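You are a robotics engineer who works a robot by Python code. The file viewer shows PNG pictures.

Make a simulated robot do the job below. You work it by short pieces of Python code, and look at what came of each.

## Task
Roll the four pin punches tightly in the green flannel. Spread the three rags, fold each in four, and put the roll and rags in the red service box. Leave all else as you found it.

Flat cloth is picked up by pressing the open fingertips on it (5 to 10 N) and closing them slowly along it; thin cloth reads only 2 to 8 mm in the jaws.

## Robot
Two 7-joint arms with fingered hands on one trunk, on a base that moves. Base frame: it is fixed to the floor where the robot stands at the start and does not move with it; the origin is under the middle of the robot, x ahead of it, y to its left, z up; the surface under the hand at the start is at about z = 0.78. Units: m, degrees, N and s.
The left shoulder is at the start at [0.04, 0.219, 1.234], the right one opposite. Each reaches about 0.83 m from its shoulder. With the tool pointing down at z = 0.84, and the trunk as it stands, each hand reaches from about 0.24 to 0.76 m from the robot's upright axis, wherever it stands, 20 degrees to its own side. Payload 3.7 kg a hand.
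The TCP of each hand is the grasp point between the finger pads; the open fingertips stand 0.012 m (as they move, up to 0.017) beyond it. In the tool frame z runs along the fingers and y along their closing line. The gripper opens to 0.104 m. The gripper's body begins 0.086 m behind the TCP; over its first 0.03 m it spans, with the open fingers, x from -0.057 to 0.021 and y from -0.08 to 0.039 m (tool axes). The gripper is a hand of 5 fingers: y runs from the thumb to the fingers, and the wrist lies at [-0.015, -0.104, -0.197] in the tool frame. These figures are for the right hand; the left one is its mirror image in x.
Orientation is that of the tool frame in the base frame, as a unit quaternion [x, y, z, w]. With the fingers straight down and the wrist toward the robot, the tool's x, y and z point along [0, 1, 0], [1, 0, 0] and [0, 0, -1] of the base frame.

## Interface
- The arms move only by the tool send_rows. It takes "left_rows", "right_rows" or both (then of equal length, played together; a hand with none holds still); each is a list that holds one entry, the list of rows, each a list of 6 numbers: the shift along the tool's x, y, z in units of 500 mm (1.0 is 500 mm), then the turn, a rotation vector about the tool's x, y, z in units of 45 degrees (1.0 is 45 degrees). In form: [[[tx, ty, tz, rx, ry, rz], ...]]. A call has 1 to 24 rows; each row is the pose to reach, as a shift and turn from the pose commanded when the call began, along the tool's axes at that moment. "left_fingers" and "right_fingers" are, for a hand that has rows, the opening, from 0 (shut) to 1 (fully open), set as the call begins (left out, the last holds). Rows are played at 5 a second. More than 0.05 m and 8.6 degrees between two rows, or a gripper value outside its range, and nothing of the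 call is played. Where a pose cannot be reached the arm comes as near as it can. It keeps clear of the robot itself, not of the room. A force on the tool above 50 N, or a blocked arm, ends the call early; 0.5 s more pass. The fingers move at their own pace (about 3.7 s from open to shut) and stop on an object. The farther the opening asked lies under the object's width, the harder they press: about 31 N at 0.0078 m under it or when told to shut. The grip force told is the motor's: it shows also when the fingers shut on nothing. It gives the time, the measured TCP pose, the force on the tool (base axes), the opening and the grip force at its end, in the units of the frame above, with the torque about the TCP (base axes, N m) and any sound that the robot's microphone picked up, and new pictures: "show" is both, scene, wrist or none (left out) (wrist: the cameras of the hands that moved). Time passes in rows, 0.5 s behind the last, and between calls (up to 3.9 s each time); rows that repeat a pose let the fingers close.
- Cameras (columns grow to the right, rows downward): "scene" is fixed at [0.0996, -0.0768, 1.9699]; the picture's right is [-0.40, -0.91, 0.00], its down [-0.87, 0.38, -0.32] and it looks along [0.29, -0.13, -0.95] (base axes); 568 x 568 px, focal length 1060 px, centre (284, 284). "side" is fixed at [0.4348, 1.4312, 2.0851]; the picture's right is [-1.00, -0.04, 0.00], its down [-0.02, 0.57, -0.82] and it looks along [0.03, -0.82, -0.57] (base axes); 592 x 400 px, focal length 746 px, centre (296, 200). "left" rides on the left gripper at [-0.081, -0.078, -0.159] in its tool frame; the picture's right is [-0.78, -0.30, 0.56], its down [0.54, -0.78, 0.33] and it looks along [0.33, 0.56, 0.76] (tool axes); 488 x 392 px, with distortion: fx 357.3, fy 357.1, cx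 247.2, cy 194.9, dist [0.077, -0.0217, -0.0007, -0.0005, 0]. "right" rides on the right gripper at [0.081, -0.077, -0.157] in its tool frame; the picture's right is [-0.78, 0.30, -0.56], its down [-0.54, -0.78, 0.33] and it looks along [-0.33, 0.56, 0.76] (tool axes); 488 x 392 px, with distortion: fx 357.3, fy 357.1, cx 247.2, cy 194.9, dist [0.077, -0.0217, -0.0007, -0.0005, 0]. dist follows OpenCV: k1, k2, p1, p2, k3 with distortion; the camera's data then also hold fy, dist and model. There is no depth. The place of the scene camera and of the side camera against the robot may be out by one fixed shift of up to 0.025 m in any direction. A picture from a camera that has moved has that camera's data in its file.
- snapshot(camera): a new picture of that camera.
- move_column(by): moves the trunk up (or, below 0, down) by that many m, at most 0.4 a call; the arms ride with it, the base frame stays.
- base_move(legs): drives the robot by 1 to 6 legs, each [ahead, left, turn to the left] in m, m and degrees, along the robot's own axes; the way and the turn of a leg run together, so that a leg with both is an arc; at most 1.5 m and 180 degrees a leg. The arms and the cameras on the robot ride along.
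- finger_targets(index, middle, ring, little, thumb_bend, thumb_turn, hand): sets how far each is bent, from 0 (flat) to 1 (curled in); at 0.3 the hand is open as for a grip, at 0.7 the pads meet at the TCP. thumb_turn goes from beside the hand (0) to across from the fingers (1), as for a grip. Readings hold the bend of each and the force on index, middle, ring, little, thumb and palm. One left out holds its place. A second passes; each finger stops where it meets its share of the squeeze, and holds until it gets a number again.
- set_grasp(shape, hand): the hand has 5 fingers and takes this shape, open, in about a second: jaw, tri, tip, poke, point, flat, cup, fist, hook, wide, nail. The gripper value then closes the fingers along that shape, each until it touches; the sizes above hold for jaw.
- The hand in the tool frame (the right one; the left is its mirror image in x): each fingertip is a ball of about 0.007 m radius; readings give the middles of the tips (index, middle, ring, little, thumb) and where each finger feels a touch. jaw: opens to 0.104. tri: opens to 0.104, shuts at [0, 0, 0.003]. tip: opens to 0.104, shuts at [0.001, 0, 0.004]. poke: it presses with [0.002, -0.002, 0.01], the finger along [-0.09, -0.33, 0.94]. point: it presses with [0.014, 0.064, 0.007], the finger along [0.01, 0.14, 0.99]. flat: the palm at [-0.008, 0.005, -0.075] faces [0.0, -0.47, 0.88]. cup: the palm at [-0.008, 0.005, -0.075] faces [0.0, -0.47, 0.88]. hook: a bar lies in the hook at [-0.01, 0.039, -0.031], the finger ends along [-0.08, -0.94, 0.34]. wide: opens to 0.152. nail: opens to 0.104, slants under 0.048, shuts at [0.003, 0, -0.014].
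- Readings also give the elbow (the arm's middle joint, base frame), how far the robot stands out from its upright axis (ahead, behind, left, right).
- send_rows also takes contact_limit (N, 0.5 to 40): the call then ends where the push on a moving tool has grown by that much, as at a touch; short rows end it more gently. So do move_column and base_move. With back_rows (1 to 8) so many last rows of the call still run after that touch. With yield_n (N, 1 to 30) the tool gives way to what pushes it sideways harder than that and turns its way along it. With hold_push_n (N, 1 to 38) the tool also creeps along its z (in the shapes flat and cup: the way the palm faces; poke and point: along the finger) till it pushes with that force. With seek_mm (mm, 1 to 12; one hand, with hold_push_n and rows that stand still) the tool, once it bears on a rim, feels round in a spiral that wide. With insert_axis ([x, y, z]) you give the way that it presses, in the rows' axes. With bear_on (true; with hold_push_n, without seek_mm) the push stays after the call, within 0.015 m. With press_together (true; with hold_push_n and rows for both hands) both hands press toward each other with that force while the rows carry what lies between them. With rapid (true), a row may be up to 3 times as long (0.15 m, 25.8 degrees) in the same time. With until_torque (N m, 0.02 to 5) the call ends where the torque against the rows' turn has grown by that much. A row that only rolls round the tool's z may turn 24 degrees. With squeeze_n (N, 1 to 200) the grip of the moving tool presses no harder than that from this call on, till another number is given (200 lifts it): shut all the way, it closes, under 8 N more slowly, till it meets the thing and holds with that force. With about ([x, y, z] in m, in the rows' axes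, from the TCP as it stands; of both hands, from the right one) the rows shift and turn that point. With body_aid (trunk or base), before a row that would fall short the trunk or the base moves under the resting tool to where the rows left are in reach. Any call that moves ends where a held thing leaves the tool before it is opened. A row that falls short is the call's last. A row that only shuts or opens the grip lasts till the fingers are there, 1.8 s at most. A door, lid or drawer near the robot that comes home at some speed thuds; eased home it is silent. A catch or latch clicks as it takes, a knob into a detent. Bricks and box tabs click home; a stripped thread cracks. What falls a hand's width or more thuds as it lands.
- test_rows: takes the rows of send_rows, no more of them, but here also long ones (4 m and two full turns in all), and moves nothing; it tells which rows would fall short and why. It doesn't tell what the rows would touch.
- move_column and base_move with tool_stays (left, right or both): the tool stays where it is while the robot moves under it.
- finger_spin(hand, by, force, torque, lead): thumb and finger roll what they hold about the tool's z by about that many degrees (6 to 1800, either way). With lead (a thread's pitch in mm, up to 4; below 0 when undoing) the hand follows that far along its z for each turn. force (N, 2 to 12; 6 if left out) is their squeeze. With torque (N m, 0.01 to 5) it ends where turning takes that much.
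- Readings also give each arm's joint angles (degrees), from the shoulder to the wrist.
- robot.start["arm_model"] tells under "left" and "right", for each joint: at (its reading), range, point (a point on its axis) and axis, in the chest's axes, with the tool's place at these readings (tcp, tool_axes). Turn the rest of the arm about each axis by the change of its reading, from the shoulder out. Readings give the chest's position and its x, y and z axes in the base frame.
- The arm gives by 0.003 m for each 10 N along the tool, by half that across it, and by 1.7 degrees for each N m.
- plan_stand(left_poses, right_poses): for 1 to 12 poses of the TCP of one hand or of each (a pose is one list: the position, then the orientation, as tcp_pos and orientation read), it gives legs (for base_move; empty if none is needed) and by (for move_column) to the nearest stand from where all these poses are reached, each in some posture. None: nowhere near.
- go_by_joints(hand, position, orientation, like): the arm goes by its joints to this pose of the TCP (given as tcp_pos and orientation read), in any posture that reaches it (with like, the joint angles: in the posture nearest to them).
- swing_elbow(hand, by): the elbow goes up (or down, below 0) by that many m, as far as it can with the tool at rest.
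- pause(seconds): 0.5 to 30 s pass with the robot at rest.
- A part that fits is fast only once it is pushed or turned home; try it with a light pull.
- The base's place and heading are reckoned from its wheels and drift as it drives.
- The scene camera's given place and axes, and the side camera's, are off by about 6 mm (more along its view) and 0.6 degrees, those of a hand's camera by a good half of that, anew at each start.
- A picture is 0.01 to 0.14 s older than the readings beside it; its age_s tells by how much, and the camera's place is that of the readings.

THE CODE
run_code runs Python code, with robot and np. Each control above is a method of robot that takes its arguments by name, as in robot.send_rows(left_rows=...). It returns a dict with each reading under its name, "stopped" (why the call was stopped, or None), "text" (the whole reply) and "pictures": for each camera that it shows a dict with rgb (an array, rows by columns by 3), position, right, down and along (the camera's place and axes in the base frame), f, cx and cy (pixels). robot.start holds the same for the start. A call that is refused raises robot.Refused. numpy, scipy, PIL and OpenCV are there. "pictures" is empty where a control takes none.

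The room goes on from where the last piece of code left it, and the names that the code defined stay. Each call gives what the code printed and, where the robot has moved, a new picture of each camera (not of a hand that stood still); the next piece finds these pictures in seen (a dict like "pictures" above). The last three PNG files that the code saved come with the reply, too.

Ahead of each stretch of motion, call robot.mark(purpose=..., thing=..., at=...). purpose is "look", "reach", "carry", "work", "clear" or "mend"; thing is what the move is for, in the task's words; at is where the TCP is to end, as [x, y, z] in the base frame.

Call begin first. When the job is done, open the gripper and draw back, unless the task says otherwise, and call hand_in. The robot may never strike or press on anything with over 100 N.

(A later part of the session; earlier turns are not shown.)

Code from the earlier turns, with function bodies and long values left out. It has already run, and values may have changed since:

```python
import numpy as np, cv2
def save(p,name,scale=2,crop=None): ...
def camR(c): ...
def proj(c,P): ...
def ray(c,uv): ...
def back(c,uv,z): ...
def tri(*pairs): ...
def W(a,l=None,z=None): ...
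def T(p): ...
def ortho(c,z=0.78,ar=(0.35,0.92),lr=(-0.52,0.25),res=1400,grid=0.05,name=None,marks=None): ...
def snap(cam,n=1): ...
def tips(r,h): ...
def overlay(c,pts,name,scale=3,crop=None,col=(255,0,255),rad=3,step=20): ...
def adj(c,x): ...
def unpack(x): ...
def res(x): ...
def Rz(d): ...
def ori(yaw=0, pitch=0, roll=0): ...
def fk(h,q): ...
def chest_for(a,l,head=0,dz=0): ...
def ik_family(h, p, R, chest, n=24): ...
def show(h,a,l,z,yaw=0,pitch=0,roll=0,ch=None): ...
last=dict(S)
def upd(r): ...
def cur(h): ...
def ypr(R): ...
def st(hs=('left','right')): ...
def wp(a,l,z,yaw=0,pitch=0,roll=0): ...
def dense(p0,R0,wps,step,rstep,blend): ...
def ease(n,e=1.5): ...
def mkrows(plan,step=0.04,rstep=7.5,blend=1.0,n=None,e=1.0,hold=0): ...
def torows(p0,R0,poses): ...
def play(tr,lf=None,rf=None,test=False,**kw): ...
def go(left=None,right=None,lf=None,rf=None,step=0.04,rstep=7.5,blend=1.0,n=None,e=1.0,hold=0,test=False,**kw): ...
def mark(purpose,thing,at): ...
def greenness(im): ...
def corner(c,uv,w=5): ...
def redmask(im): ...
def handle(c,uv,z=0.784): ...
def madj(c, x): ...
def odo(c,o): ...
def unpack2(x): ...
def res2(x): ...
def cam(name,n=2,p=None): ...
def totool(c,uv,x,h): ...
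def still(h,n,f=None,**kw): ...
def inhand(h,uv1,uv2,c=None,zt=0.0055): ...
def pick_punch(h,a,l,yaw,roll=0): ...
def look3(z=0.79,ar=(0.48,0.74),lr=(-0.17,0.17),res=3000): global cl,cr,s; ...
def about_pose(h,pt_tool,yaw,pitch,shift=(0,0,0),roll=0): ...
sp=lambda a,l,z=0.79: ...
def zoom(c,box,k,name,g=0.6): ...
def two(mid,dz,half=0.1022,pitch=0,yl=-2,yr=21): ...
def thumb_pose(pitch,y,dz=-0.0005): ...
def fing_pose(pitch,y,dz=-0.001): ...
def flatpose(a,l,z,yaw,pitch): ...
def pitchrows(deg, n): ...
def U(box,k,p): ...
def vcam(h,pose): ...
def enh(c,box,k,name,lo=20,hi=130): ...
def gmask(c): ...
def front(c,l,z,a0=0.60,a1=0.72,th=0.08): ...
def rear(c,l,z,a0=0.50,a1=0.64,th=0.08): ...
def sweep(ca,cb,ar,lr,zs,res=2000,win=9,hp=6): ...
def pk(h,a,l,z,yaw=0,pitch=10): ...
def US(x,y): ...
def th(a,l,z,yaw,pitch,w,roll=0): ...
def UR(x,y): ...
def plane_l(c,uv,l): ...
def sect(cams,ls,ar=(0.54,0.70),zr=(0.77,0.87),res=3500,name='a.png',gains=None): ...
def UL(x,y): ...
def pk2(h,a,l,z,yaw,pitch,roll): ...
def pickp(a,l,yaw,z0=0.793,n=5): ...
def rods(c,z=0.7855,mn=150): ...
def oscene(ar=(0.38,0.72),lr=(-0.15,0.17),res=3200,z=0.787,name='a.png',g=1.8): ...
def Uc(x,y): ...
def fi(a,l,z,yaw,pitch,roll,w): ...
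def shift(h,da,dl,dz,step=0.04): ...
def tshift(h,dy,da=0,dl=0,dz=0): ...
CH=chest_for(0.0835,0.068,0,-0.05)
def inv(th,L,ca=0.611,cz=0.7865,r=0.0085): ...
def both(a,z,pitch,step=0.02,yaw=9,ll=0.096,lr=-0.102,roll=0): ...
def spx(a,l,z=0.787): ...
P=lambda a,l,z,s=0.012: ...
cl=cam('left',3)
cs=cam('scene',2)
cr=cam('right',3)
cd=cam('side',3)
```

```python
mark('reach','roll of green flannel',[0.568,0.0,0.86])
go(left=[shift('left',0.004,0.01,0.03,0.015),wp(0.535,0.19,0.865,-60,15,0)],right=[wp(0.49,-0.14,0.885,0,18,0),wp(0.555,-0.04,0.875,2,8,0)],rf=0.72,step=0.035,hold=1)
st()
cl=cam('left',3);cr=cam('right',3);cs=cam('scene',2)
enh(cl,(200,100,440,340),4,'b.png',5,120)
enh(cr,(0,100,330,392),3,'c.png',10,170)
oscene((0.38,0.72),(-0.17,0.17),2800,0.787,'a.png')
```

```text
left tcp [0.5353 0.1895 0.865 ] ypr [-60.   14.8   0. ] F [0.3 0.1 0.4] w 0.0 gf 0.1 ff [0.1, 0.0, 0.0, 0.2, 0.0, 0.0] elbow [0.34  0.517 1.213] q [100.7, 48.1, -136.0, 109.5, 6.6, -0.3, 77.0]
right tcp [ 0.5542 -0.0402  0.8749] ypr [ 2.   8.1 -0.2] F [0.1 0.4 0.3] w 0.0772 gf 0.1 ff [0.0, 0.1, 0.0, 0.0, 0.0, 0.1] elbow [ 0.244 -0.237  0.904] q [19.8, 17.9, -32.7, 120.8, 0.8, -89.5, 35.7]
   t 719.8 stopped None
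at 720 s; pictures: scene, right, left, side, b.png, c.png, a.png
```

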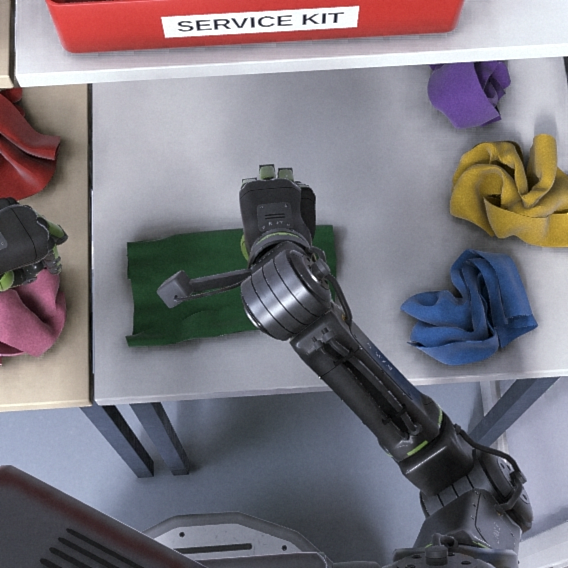

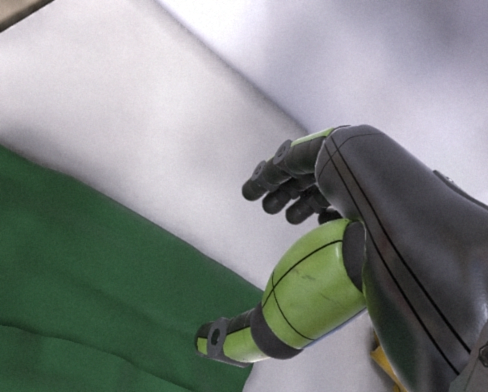

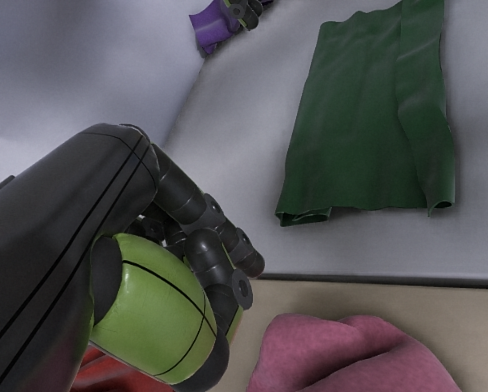

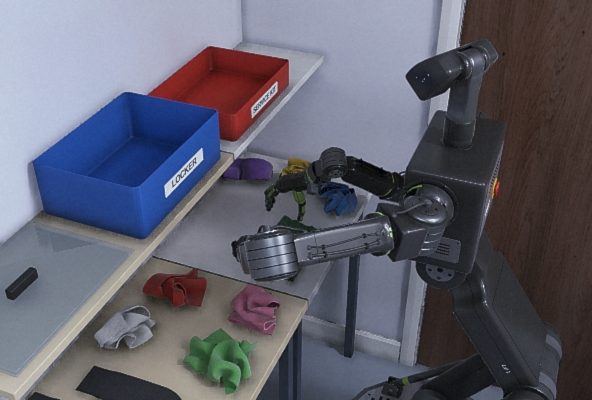

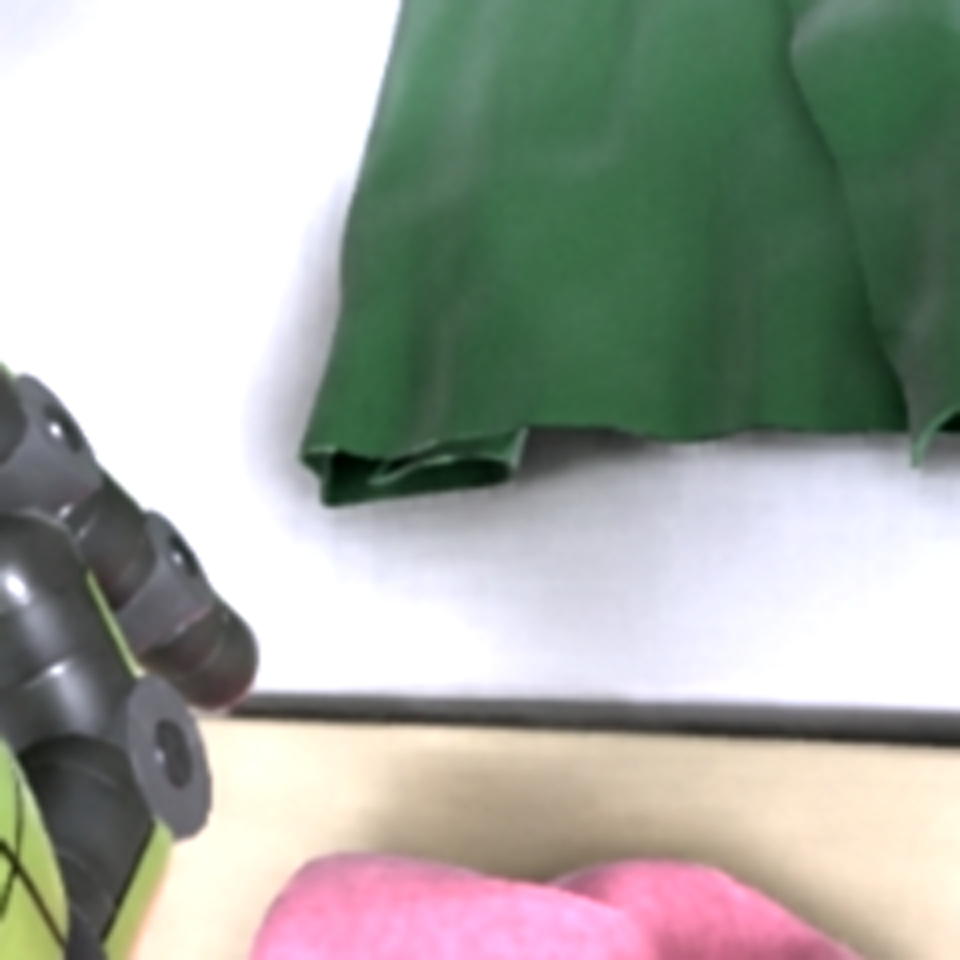

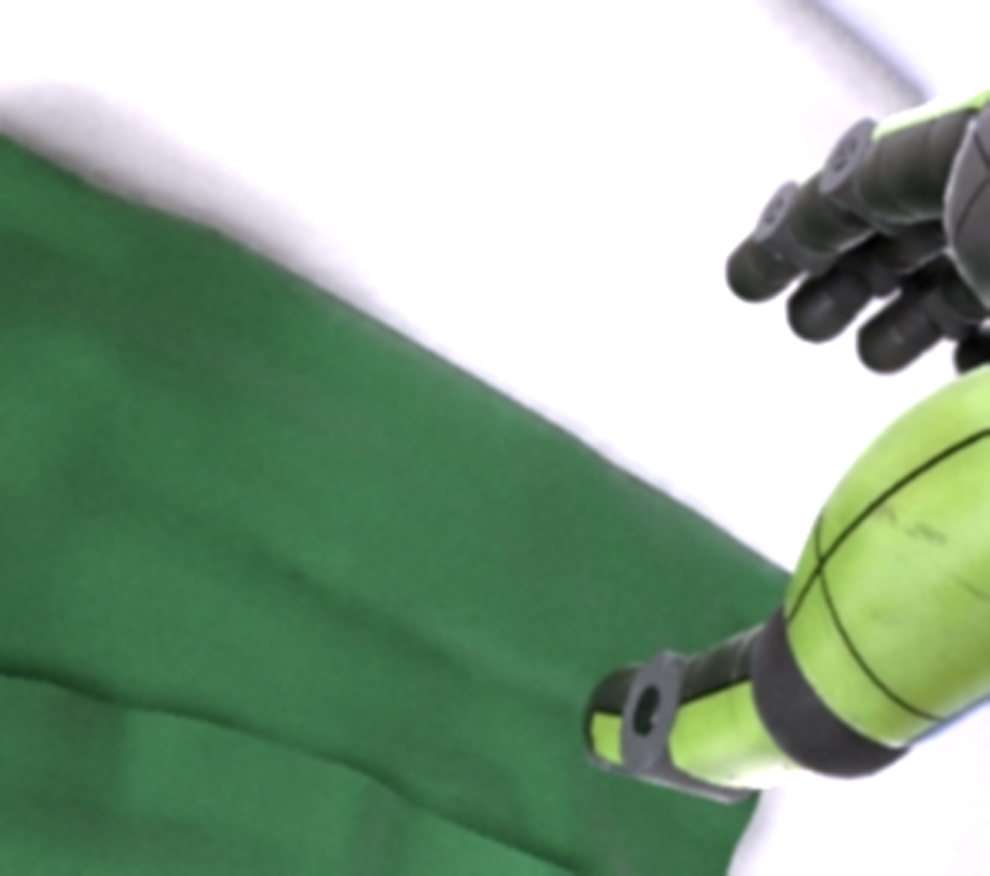

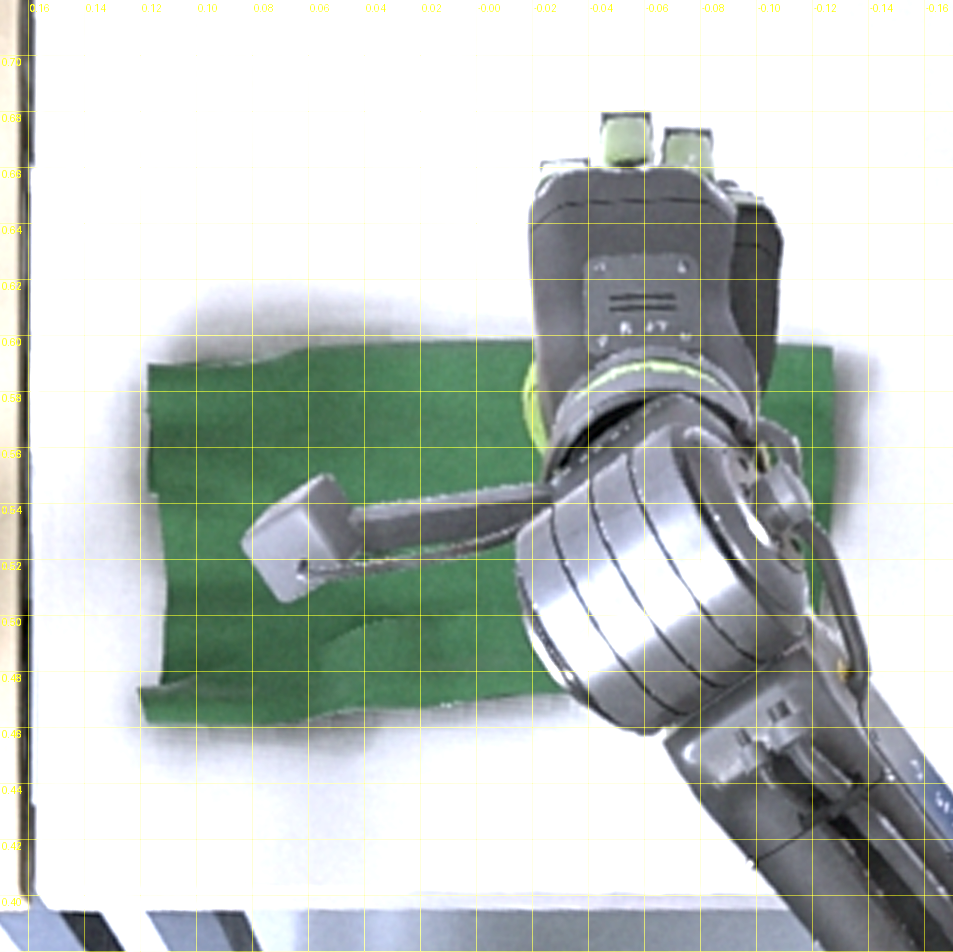

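```python
for p in [(0.568,0,0.789,0,3,0),(0.568,0,0.89,0,3,0),(0.53,0,0.80,0,-20,0),(0.53,0,0.80,0,-35,0),(0.53,0,0.89,0,-20,0)]:
    show('right',*p,CH)
```

```text
right (0.568, 0, 0.789, 0, 3, 0)
    0 [ 10.  -4. -22. 103. -14. -77.  21.] [ 0.199 -0.119  0.878] [ 0.453 -0.015  0.98 ]
    15 [ 15.   6. -32. 103.  -8. -79.  33.] [ 0.225 -0.172  0.884] [ 0.453 -0.015  0.98 ]
    30 [ 22.  15. -43. 103.  -2. -80.  45.] [ 0.256 -0.218  0.904] [ 0.453 -0.015  0.98 ]
    45 [ 31.  22. -56. 103.   5. -80.  58.] [ 0.29  -0.254  0.935] [ 0.453 -0.015  0.98 ]
    60 [ 42.  27. -70. 103.  12. -78.  70.] [ 0.325 -0.279  0.976] [ 0.453 -0.015  0.981]
    75 [ 55.  30. -86. 103.  18. -75.  82.] [ 0.358 -0.289  1.023] [ 0.453 -0.015  0.981]
    90 [  68.   29. -102.  103.   23.  -71.   94.] [ 0.388 -0.286  1.074] [ 0.453 -0.015  0.981]
right (0.568, 0, 0.89, 0, 3, 0)
    0 [ 19.  -8. -21. 113. -14. -95.  16.] [ 0.244 -0.101  0.895] [ 0.453 -0.015  1.081]
    15 [ 24.   3. -30. 113.  -5. -98.  29.] [ 0.27  -0.158  0.903] [ 0.453 -0.015  1.081]
    30 [ 31.  13. -40. 113.   4. -98.  42.] [ 0.298 -0.209  0.926] [ 0.453 -0.015  1.081]
    45 [ 40.  21. -51. 113.  13. -96.  55.] [ 0.327 -0.252  0.963] [ 0.453 -0.015  1.081]
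    60 [ 51.  28. -65. 113.  22. -92.  67.] [ 0.354 -0.282  1.011] [ 0.453 -0.015  1.081]
    75 [ 64.  31. -81. 113.  29. -86.  79.] [ 0.378 -0.298  1.067] [ 0.453 -0.015  1.082]
    90 [ 79.  32. -97. 113.  36. -79.  90.] [ 0.398 -0.299  1.128] [ 0.453 -0.015  1.082]
right (0.53, 0, 0.8, 0, -20, 0)
    0 [  20.   -7.  -18.   98.   -6. -103.   18.] [ 0.249 -0.105  0.897] [ 0.499 -0.015  1.021]
    15 [  24.    3.  -29.   98.    6. -103.   30.] [ 0.271 -0.156  0.903] [ 0.499 -0.015  1.021]
    30 [  31.   12.  -40.   98.   18. -100.   41.] [ 0.296 -0.203  0.923] [ 0.499 -0.015  1.021]
    45 [ 39.  19. -52.  98.  29. -96.  52.] [ 0.323 -0.24   0.955] [ 0.499 -0.015  1.021]
    60 [ 49.  25. -67.  98.  39. -89.  62.] [ 0.351 -0.267  0.996] [ 0.499 -0.015  1.021]
    75 [ 60.  28. -82.  98.  47. -81.  70.] [ 0.377 -0.281  1.045] [ 0.499 -0.015  1.021]
    90 [ 73.  28. -98.  98.  55. -72.  78.] [ 0.399 -0.28   1.096] [ 0.499 -0.015  1.021]
right (0.53, 0, 0.8, 0, -35, 0)
    0 [  29.   -9.  -15.   83.   -1. -112.   17.] [ 0.294 -0.097  0.922] [ 0.558 -0.015  1.021]
    15 [  33.    0.  -26.   83.   14. -111.   28.] [ 0.31  -0.143  0.928] [ 0.558 -0.015  1.021]
    30 [  38.    8.  -38.   83.   28. -107.   38.] [ 0.33  -0.184  0.946] [ 0.558 -0.015  1.021]
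    45 [  45.   15.  -51.   83.   41. -101.   47.] [ 0.351 -0.218  0.974] [ 0.558 -0.015  1.021]
    60 [ 53.  20. -65.  83.  53. -93.  54.] [ 0.372 -0.242  1.01 ] [ 0.558 -0.015  1.021]
    75 [ 63.  23. -81.  83.  64. -85.  59.] [ 0.392 -0.255  1.052] [ 0.558 -0.015  1.021]
    90 [ 73.  23. -96.  83.  74. -75.  63.] [ 0.41  -0.257  1.098] [ 0.558 -0.015  1.021]
right (0.53, 0, 0.89, 0, -20, 0)
    30 [  39.   10.  -37.  104.   23. -115.   43.] [ 0.333 -0.196  0.951] [ 0.499 -0.015  1.111]
    45 [  47.   19.  -49.  104.   36. -108.   54.] [ 0.355 -0.238  0.986] [ 0.499 -0.015  1.111]
    60 [  57.   25.  -62.  104.   47. -100.   64.] [ 0.375 -0.269  1.033] [ 0.499 -0.015  1.111]
    75 [ 69.  29. -78. 104.  57. -91.  71.] [ 0.392 -0.287  1.087] [ 0.499 -0.015  1.111]
    90 [ 82.  30. -94. 104.  65. -80.  77.] [ 0.405 -0.291  1.145] [ 0.499 -0.015  1.111]
at 720 s; pictures: none, as the robot has not moved
```

```python
mark('reach','roll of green flannel',[0.567,0.0,0.792])
go(right=[wp(0.567,0.0,0.83,0,1,0),wp(0.567,0.0,0.803,0,0,0)+(0.015,)],step=0.025)
F0=T(last['right_force']);print(F0)
go(right=[wp(0.567,0.0,0.784,0,0,0)],step=0.004,contact_limit=3)
st('right');print(T(tips(last,'right').T).T.round(4))
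cl=cam('left',2);cr=cam('right',2)
enh(cl,(230,0,470,240),4,'b.png',5,130)
enh(cr,(100,120,400,392),3,'c.png',10,170)
```

```text
[ 0.257  -0.1182  0.3   ]
right tcp [ 0.5675 -0.0002  0.789 ] ypr [-0.1  0.  -0.2] F [-0.2  0.3  1.5] w 0.0767 gf 0.1 ff [0.0, 0.9, 0.0, 0.0, 0.1, 0.0] elbow [ 0.258 -0.211  0.904] q [22.6, 13.5, -40.5, 102.6, 0.2, -83.0, 42.7]
   t 723.1 stopped stopped in row 6 (right hand): the force on the tool changed by as much as was asked; the commanded pose now lies on the row's line, as far along as the tool got
[[ 0.6111  0.0057  0.7851]
 [ 0.6126 -0.0117  0.7856]
 [ 0.6116 -0.0284  0.7891]
 [ 0.6138 -0.0438  0.8032]
 [ 0.5218 -0.0003  0.7856]]
at 723 s; pictures: scene, right, side, b.png, c.png
```

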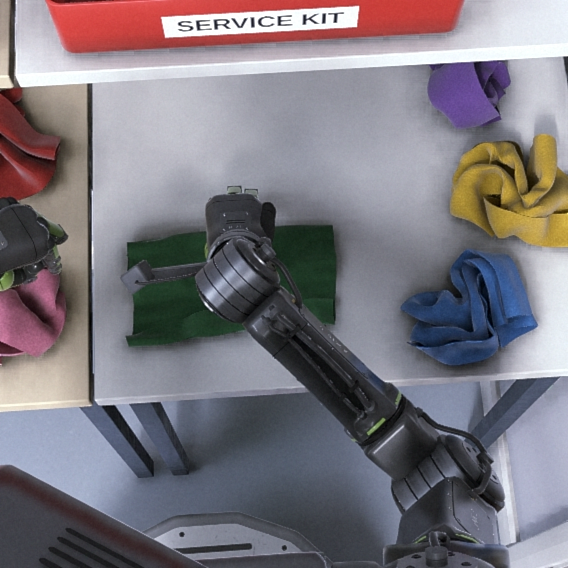

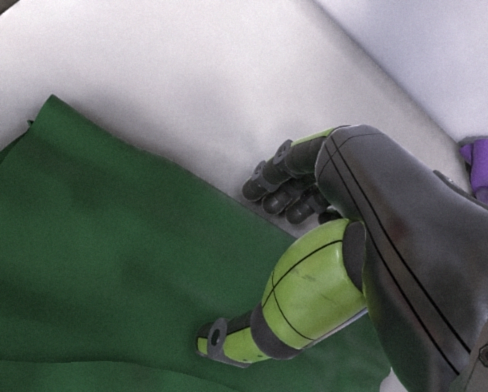

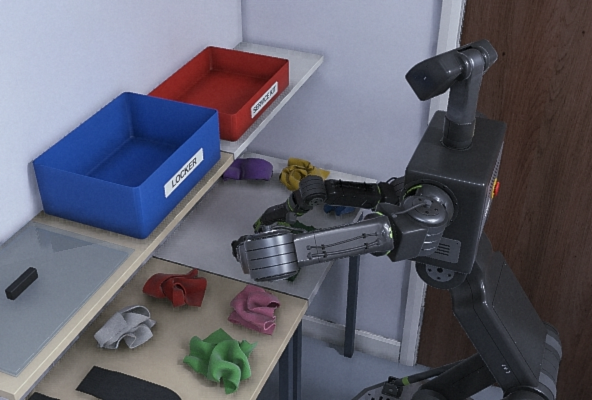

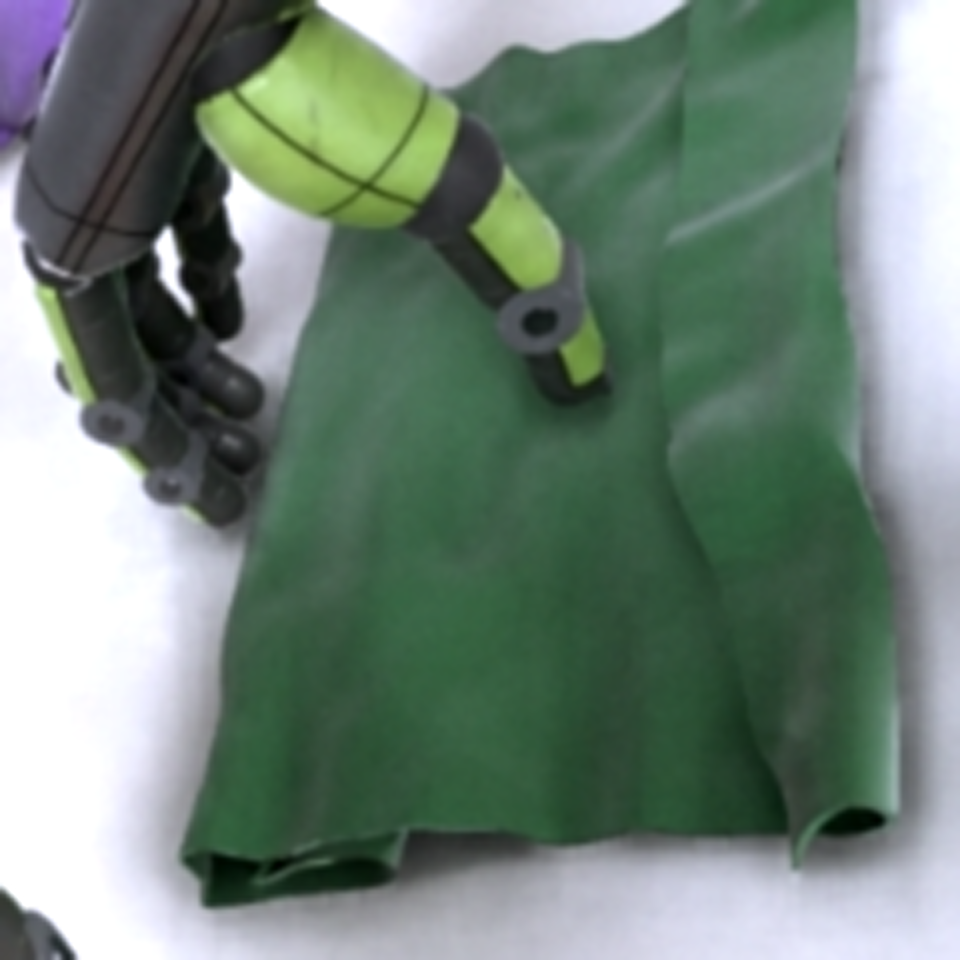

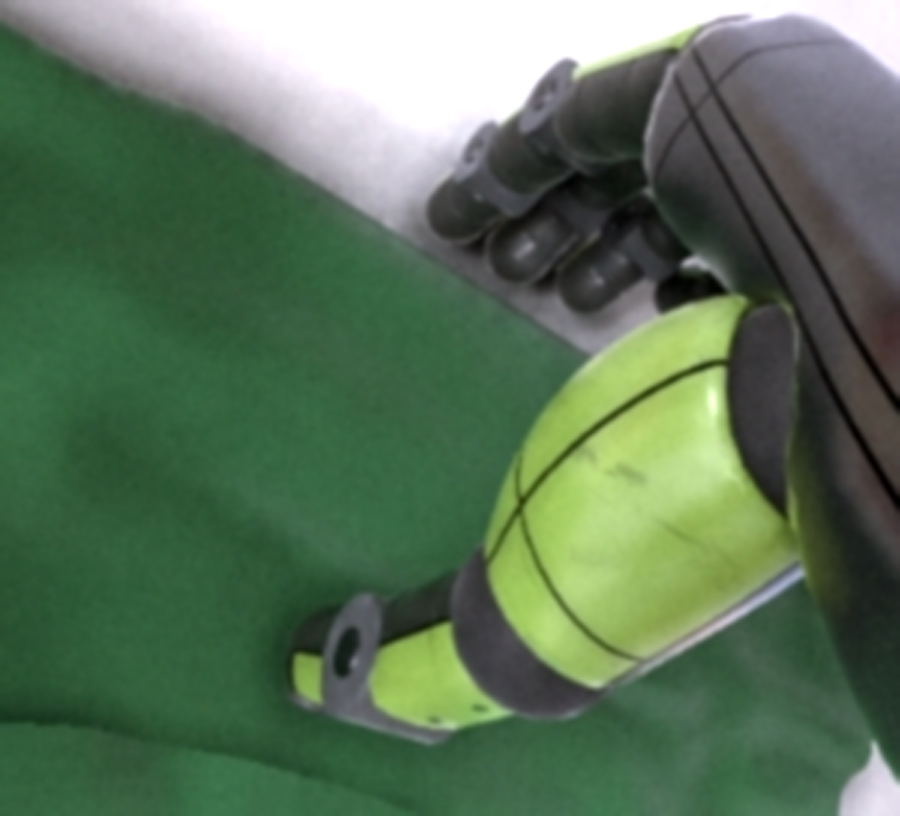

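```python
go(right=[wp(0.569,0.0,0.7955,0,-3,0)],rf=0.57,n=2,hold=2)
go(right=[wp(0.569,0.0,0.7895,0,0,0)],n=2)
st('right');print(T(tips(last,'right').T).T.round(4))
still('right',8,0.0,hold_push_n=3,squeeze_n=18)
st('right');print(T(tips(last,'right').T).T.round(4))
cl=cam('left',2);cr=cam('right',2)
enh(cl,(230,0,470,240),4,'b.png',5,130)
enh(cr,(100,120,400,392),3,'c.png',10,170)
```

```text
right tcp [0.5694 0.     0.7896] ypr [-0.3 -0.   0.2] F [0.1 0.4 0.7] w 0.0593 gf 0.1 ff [0.0, 0.0, 0.0, 0.1, 0.0, 0.0] elbow [ 0.26  -0.209  0.904] q [22.8, 13.3, -40.2, 102.2, 0.3, -83.0, 42.6]
   t 725.3 stopped None
[[ 0.6054  0.0053  0.7857]
 [ 0.6062 -0.0117  0.7856]
 [ 0.6061 -0.0281  0.7891]
 [ 0.6071 -0.0434  0.8014]
 [ 0.5315  0.0005  0.7868]]
right tcp [ 0.5692 -0.0001  0.7899] ypr [-0.2 -0.1  0.1] F [ 0.9 -0.7  3.3] w 0.0419 gf 18.0 ff [1.2, 0.1, 0.1, 0.0, 0.4, 0.0] elbow [ 0.26  -0.209  0.904] q [22.8, 13.2, -40.2, 102.2, 0.3, -83.1, 42.5]
   t 729.3 stopped None
[[ 0.5871  0.0061  0.7844]
 [ 0.5859 -0.0115  0.785 ]
 [ 0.5839 -0.0286  0.7891]
 [ 0.5808 -0.0428  0.8017]
 [ 0.5233  0.0019  0.7873]]
at 729 s; pictures: scene, right, side, b.png, c.png
```

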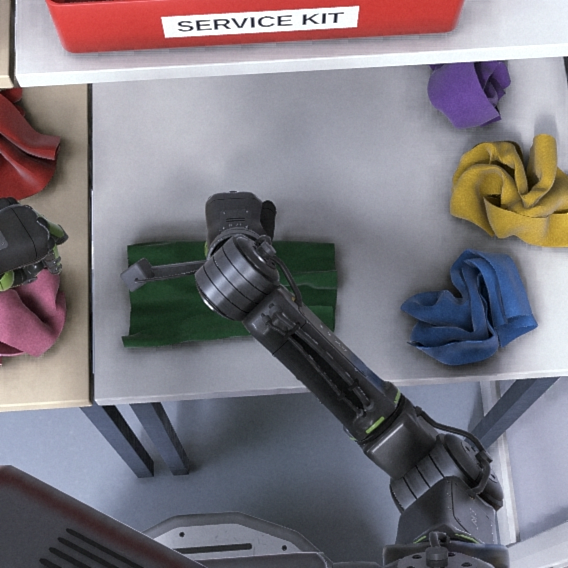

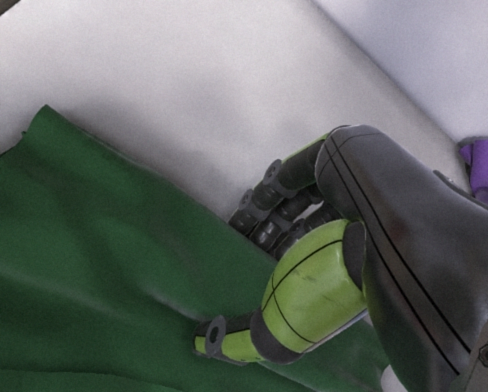

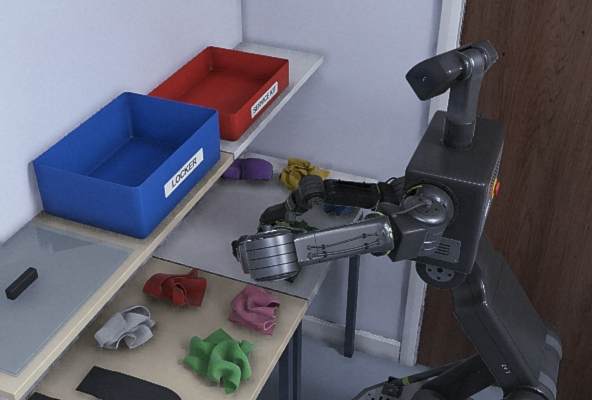

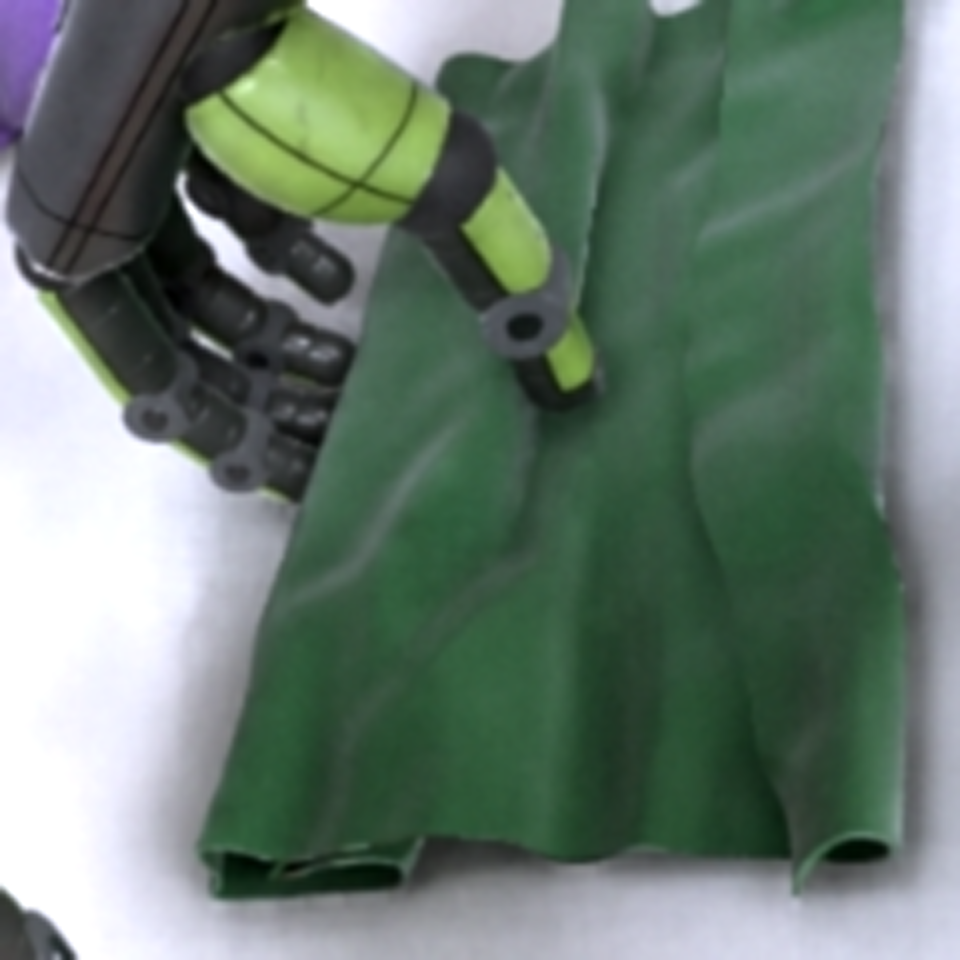

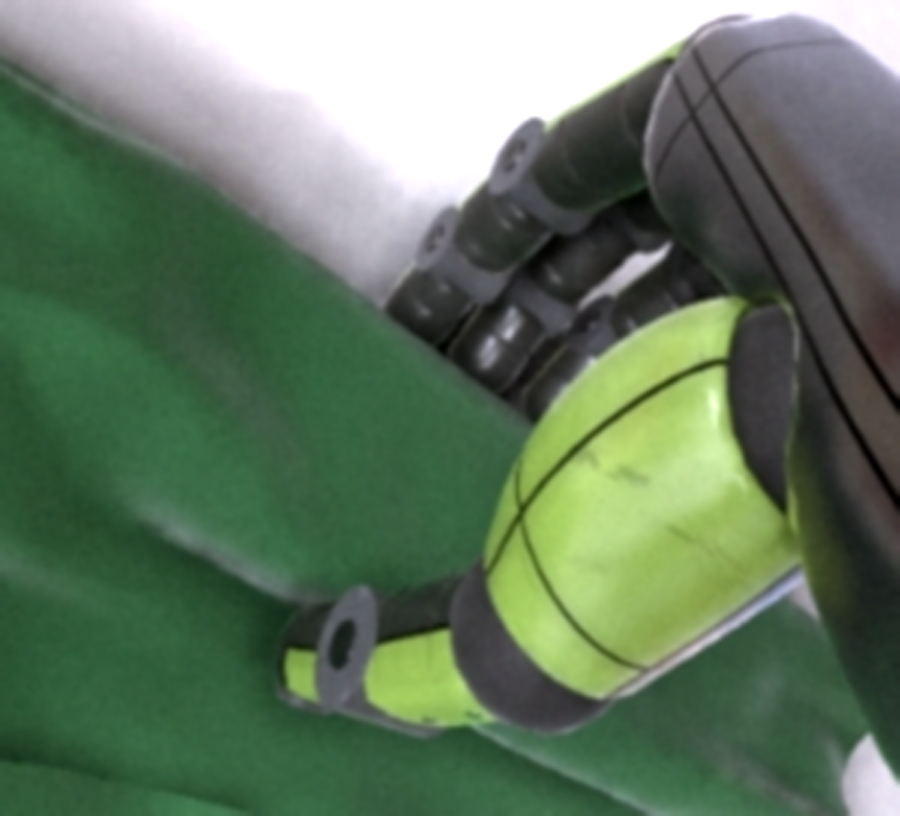

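```python
mark('work','roll of green flannel',[0.569,0.0,0.81])
for dz in (0.007,0.008):
    go(right=[shift('right',0,0,dz,0.004)],hold=3)
    st('right');print(T(tips(last,'right').T).T.round(4)[[0,1,2,4]], T(last['right_torque']).round(3) if 'right_torque' in last else [k for k in last if 'orque' in k])
cl=cam('left',2);cr=cam('right',2)
enh(cl,(230,0,470,240),4,'b.png',5,130)
enh(cr,(100,120,400,392),3,'c.png',10,170)
```

```text
right tcp [0.5705 0.0008 0.802 ] ypr [-0.3  0.3  0.2] F [-0.1  0.6 11.5] w 0.0153 gf 17.5 ff [0.2, 0.0, 0.0, 0.1, 0.2, 0.0] elbow [ 0.264 -0.208  0.906] q [23.6, 13.1, -39.8, 103.3, 0.8, -84.6, 42.2]
   t 731.0 stopped None
[[ 0.5763  0.0073  0.7976]
 [ 0.5801 -0.0109  0.7963]
 [ 0.5796 -0.0261  0.803 ]
 [ 0.5386  0.0018  0.7989]] [-0.024  0.066  0.02 ]
right tcp [0.5697 0.0002 0.8053] ypr [-0.2  0.1  0.1] F [1.1 0.8 2.8] w 0.0036 gf 4.9 ff [0.0, 2.4, 0.0, 0.0, 0.1, 0.0] elbow [ 0.264 -0.208  0.906] q [23.7, 13.1, -39.6, 104.1, 1.0, -85.6, 41.9]
   t 732.7 stopped None
[[ 0.5683  0.0061  0.8022]
 [ 0.5762 -0.0112  0.7983]
 [ 0.578  -0.0273  0.8055]
 [ 0.5412  0.0031  0.8019]] [-0.066 -0.024  0.   ]
at 733 s; pictures: scene, right, side, b.png, c.png
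```

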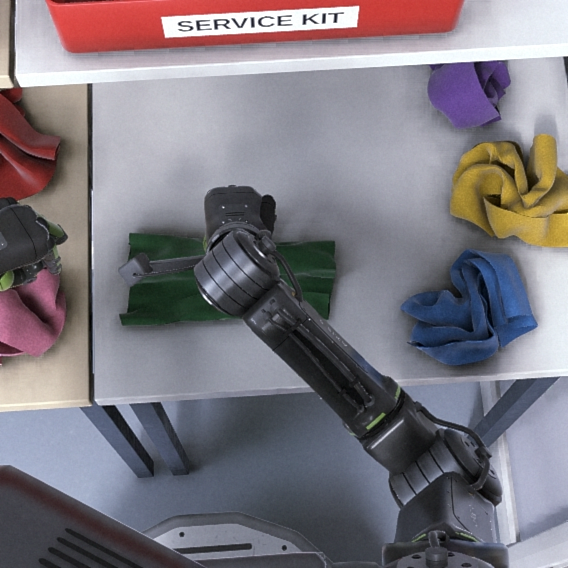

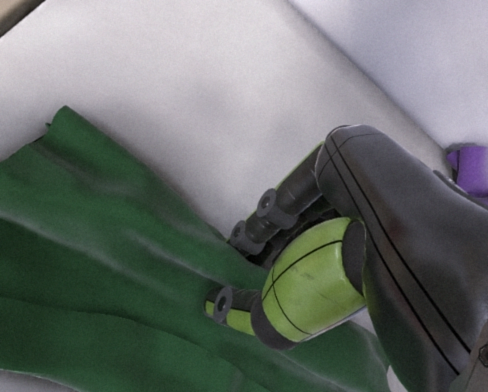

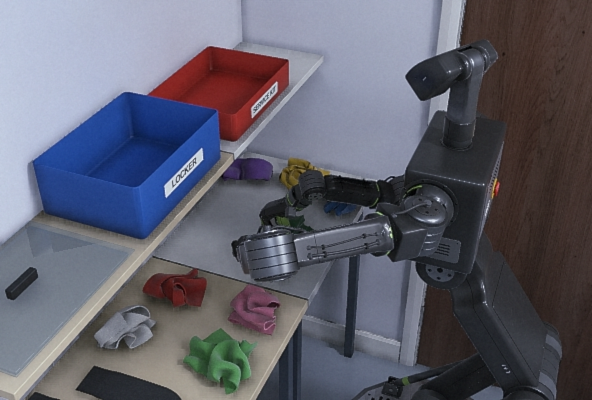

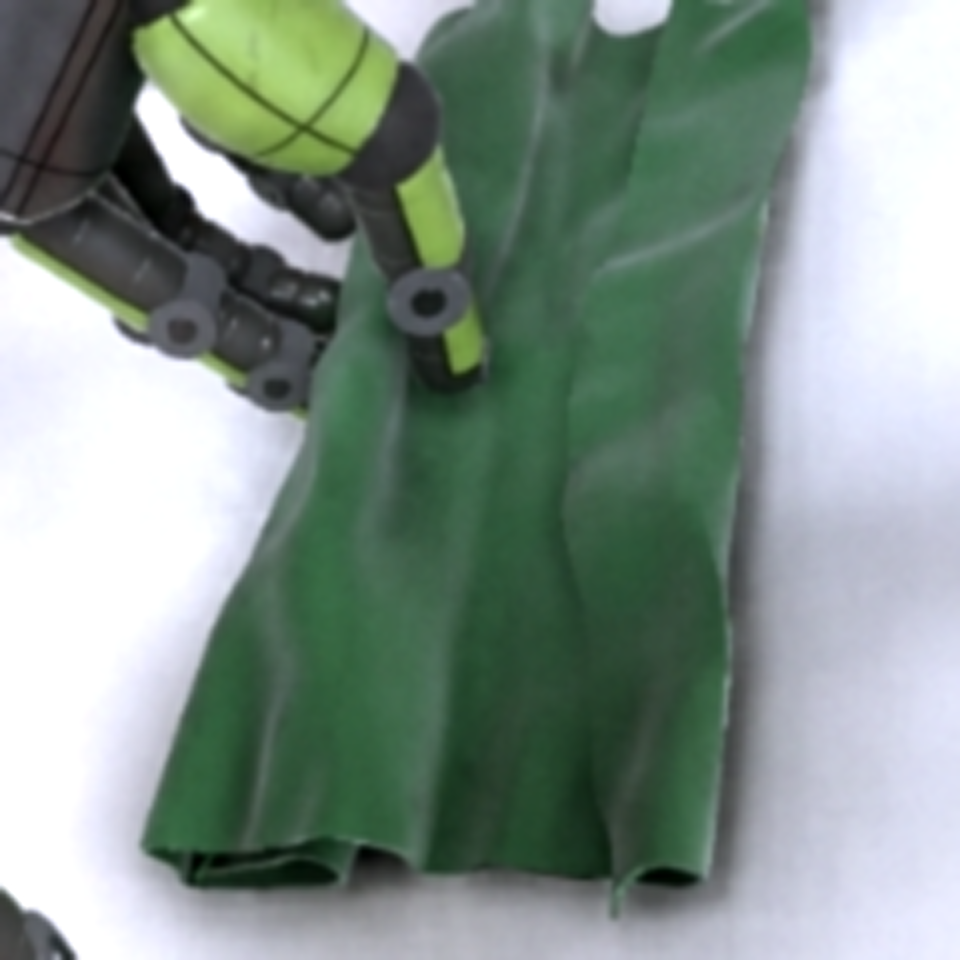

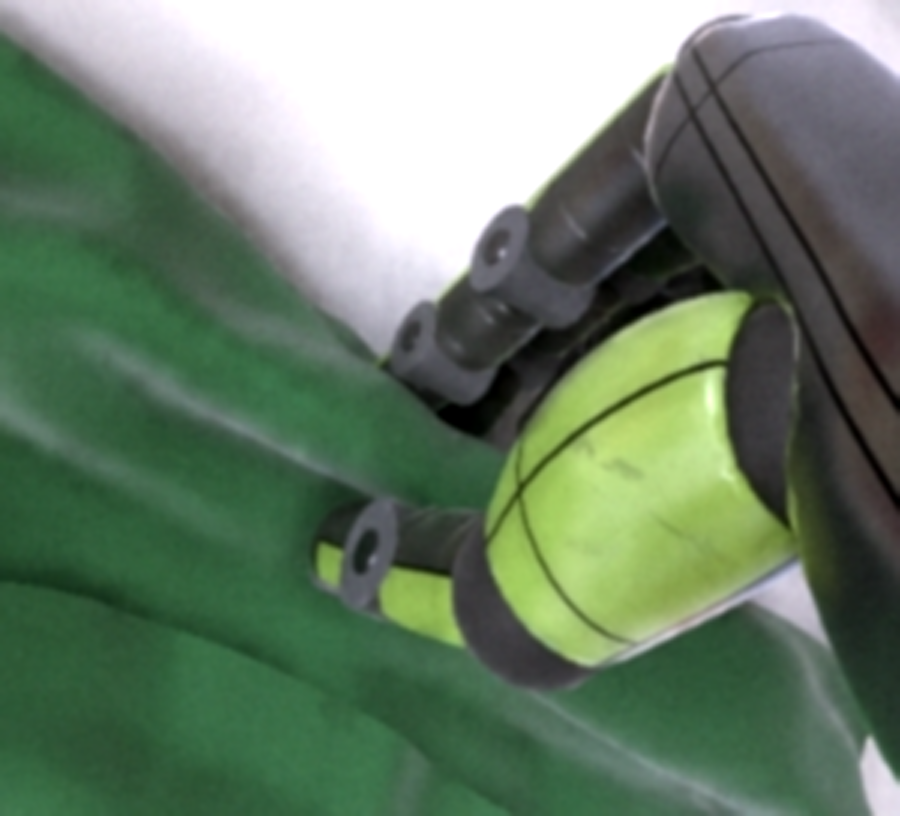

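```python
mark('mend','roll of green flannel',[0.53,-0.19,0.87])
still('right',4,0.3)
go(right=[shift('right',0,0,0.035,0.015),wp(0.55,-0.17,0.865,15,10,0)],step=0.035,hold=1)
st('right')
cl=cam('left',3);cr=cam('right',3);cs=cam('scene',3)
enh(cl,(230,0,470,240),4,'b.png',5,130)
enh(cr,(0,100,300,392),3,'c.png',10,170)
oscene((0.44,0.66),(-0.15,0.15),3200,0.787,'a.png')
```

```text
right tcp [ 0.5502 -0.17    0.8654] ypr [15.2 10.2 -0.1] F [0.2 0.3 0.3] w 0.0312 gf 0.0 ff [0.0, 0.0, 0.0, 0.1, 0.1, 0.1] elbow [ 0.181 -0.373  0.966] q [9.3, 45.9, -17.7, 121.1, 32.4, -63.2, 22.1]
   t 737.9 stopped None
at 738 s; pictures: scene, right, side, b.png, c.png, a.png
```

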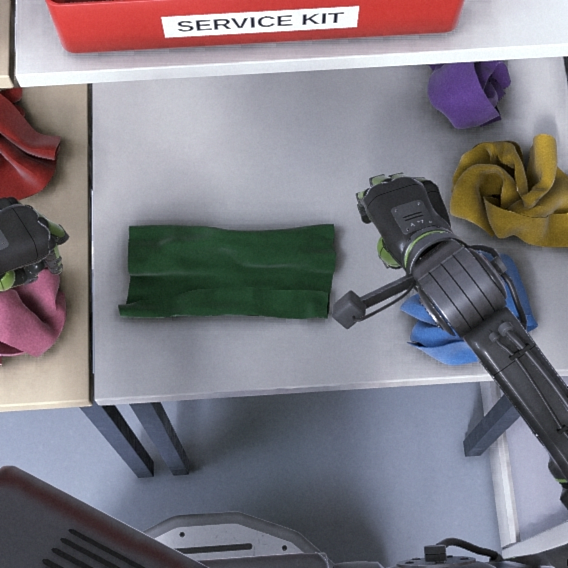

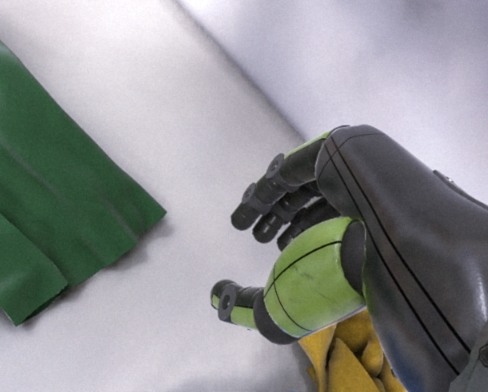

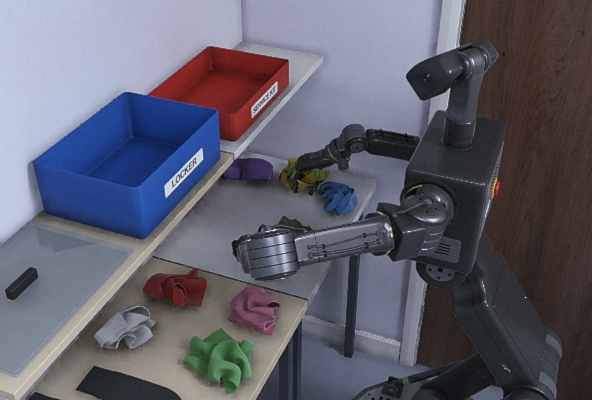

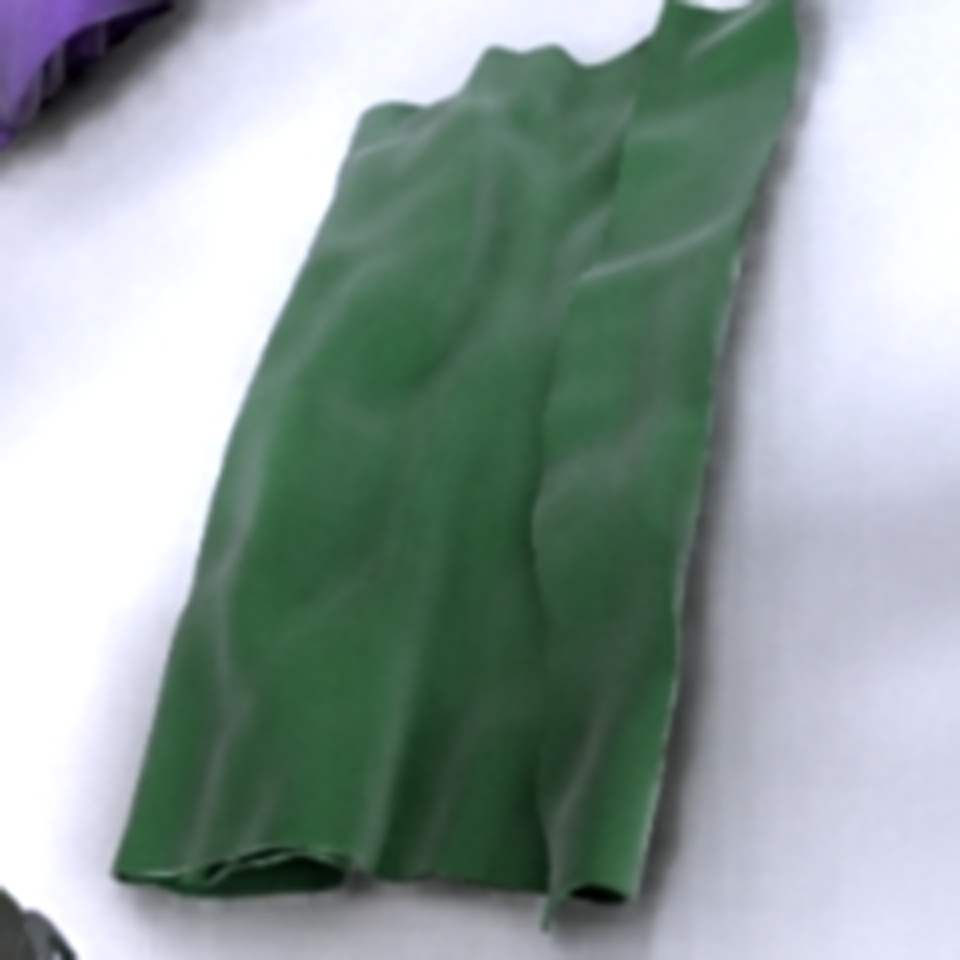

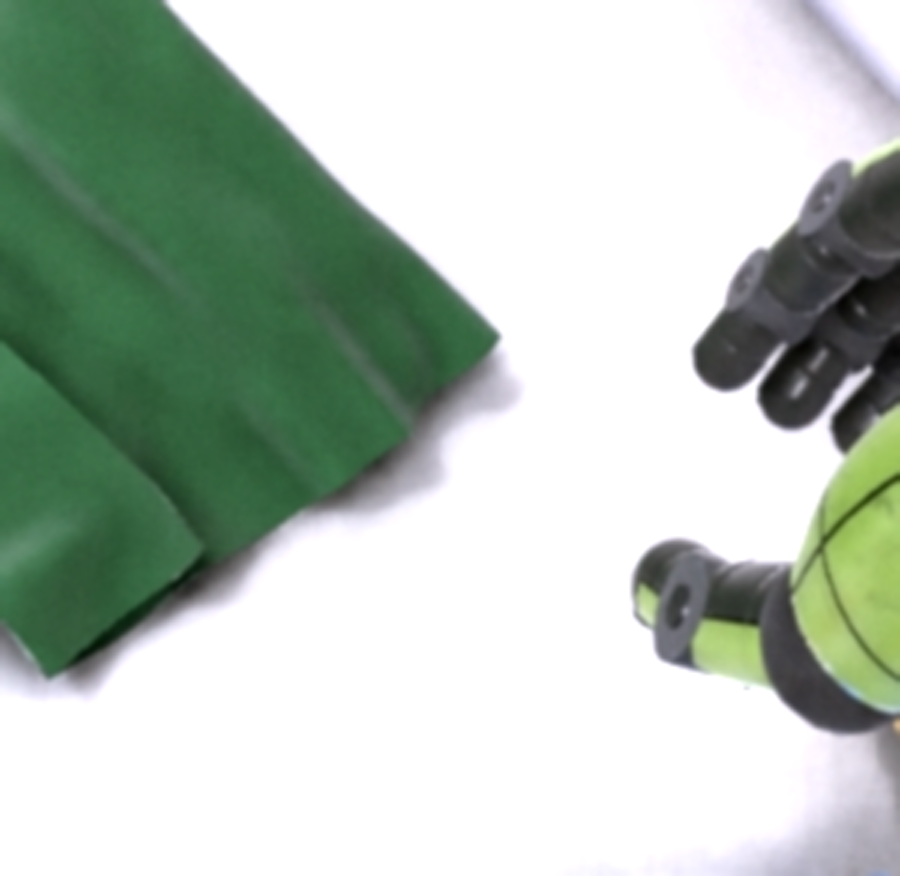

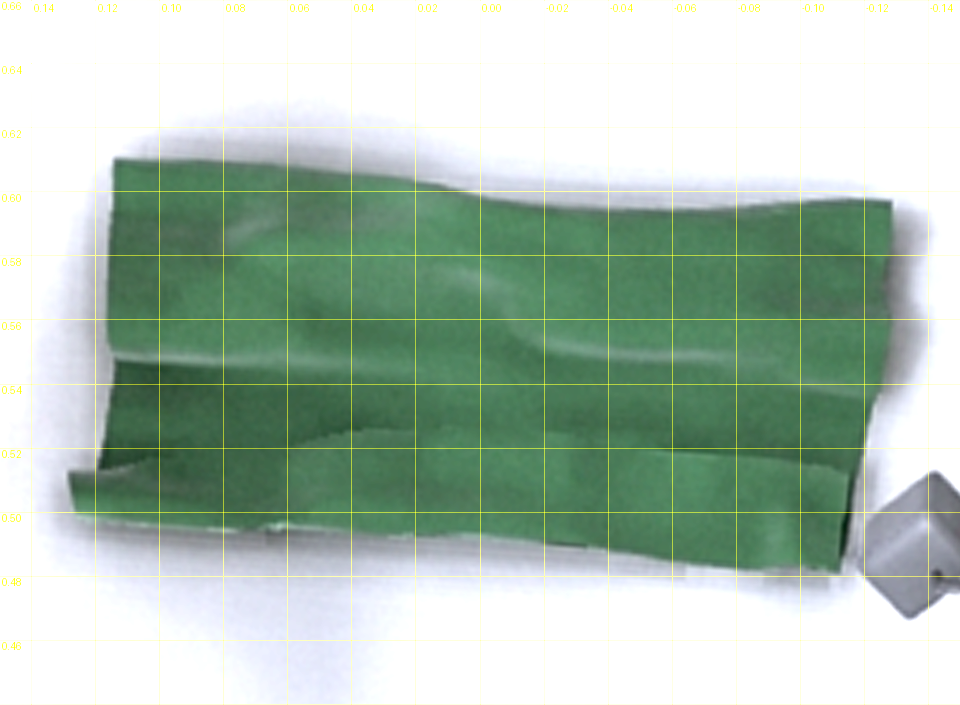

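```python
for (a,l),uv in [((0.505,0.1272),(377.5,221.3)),((0.5125,0.1285),(366.8,233)),((0.4985,0.126),(389.5,224)),((0.610,0.1138),(258.5,219.5))]:
    r=tri((cs,np.ravel(spx(a,l))),(cl,uv));print(T(r[0]).round(4),np.round(r[1],4))
zoom(cs,(110,210,350,330),4,'a.png',0.5)
enh(cs,(110,210,350,330),4,'c.png',20,90)
enh(cl,(250,180,410,250),6,'b.png',5,110)
```

```text
[0.5028 0.1264 0.7913] [0.0007 0.0007]
[0.5139 0.1292 0.7813] [0.0004 0.0004]
[0.4977 0.126  0.7859] [0.0011 0.0011]
[0.6094 0.1138 0.7894] [0.0005 0.0005]
at 738 s; pictures: a.png, c.png, b.png
```

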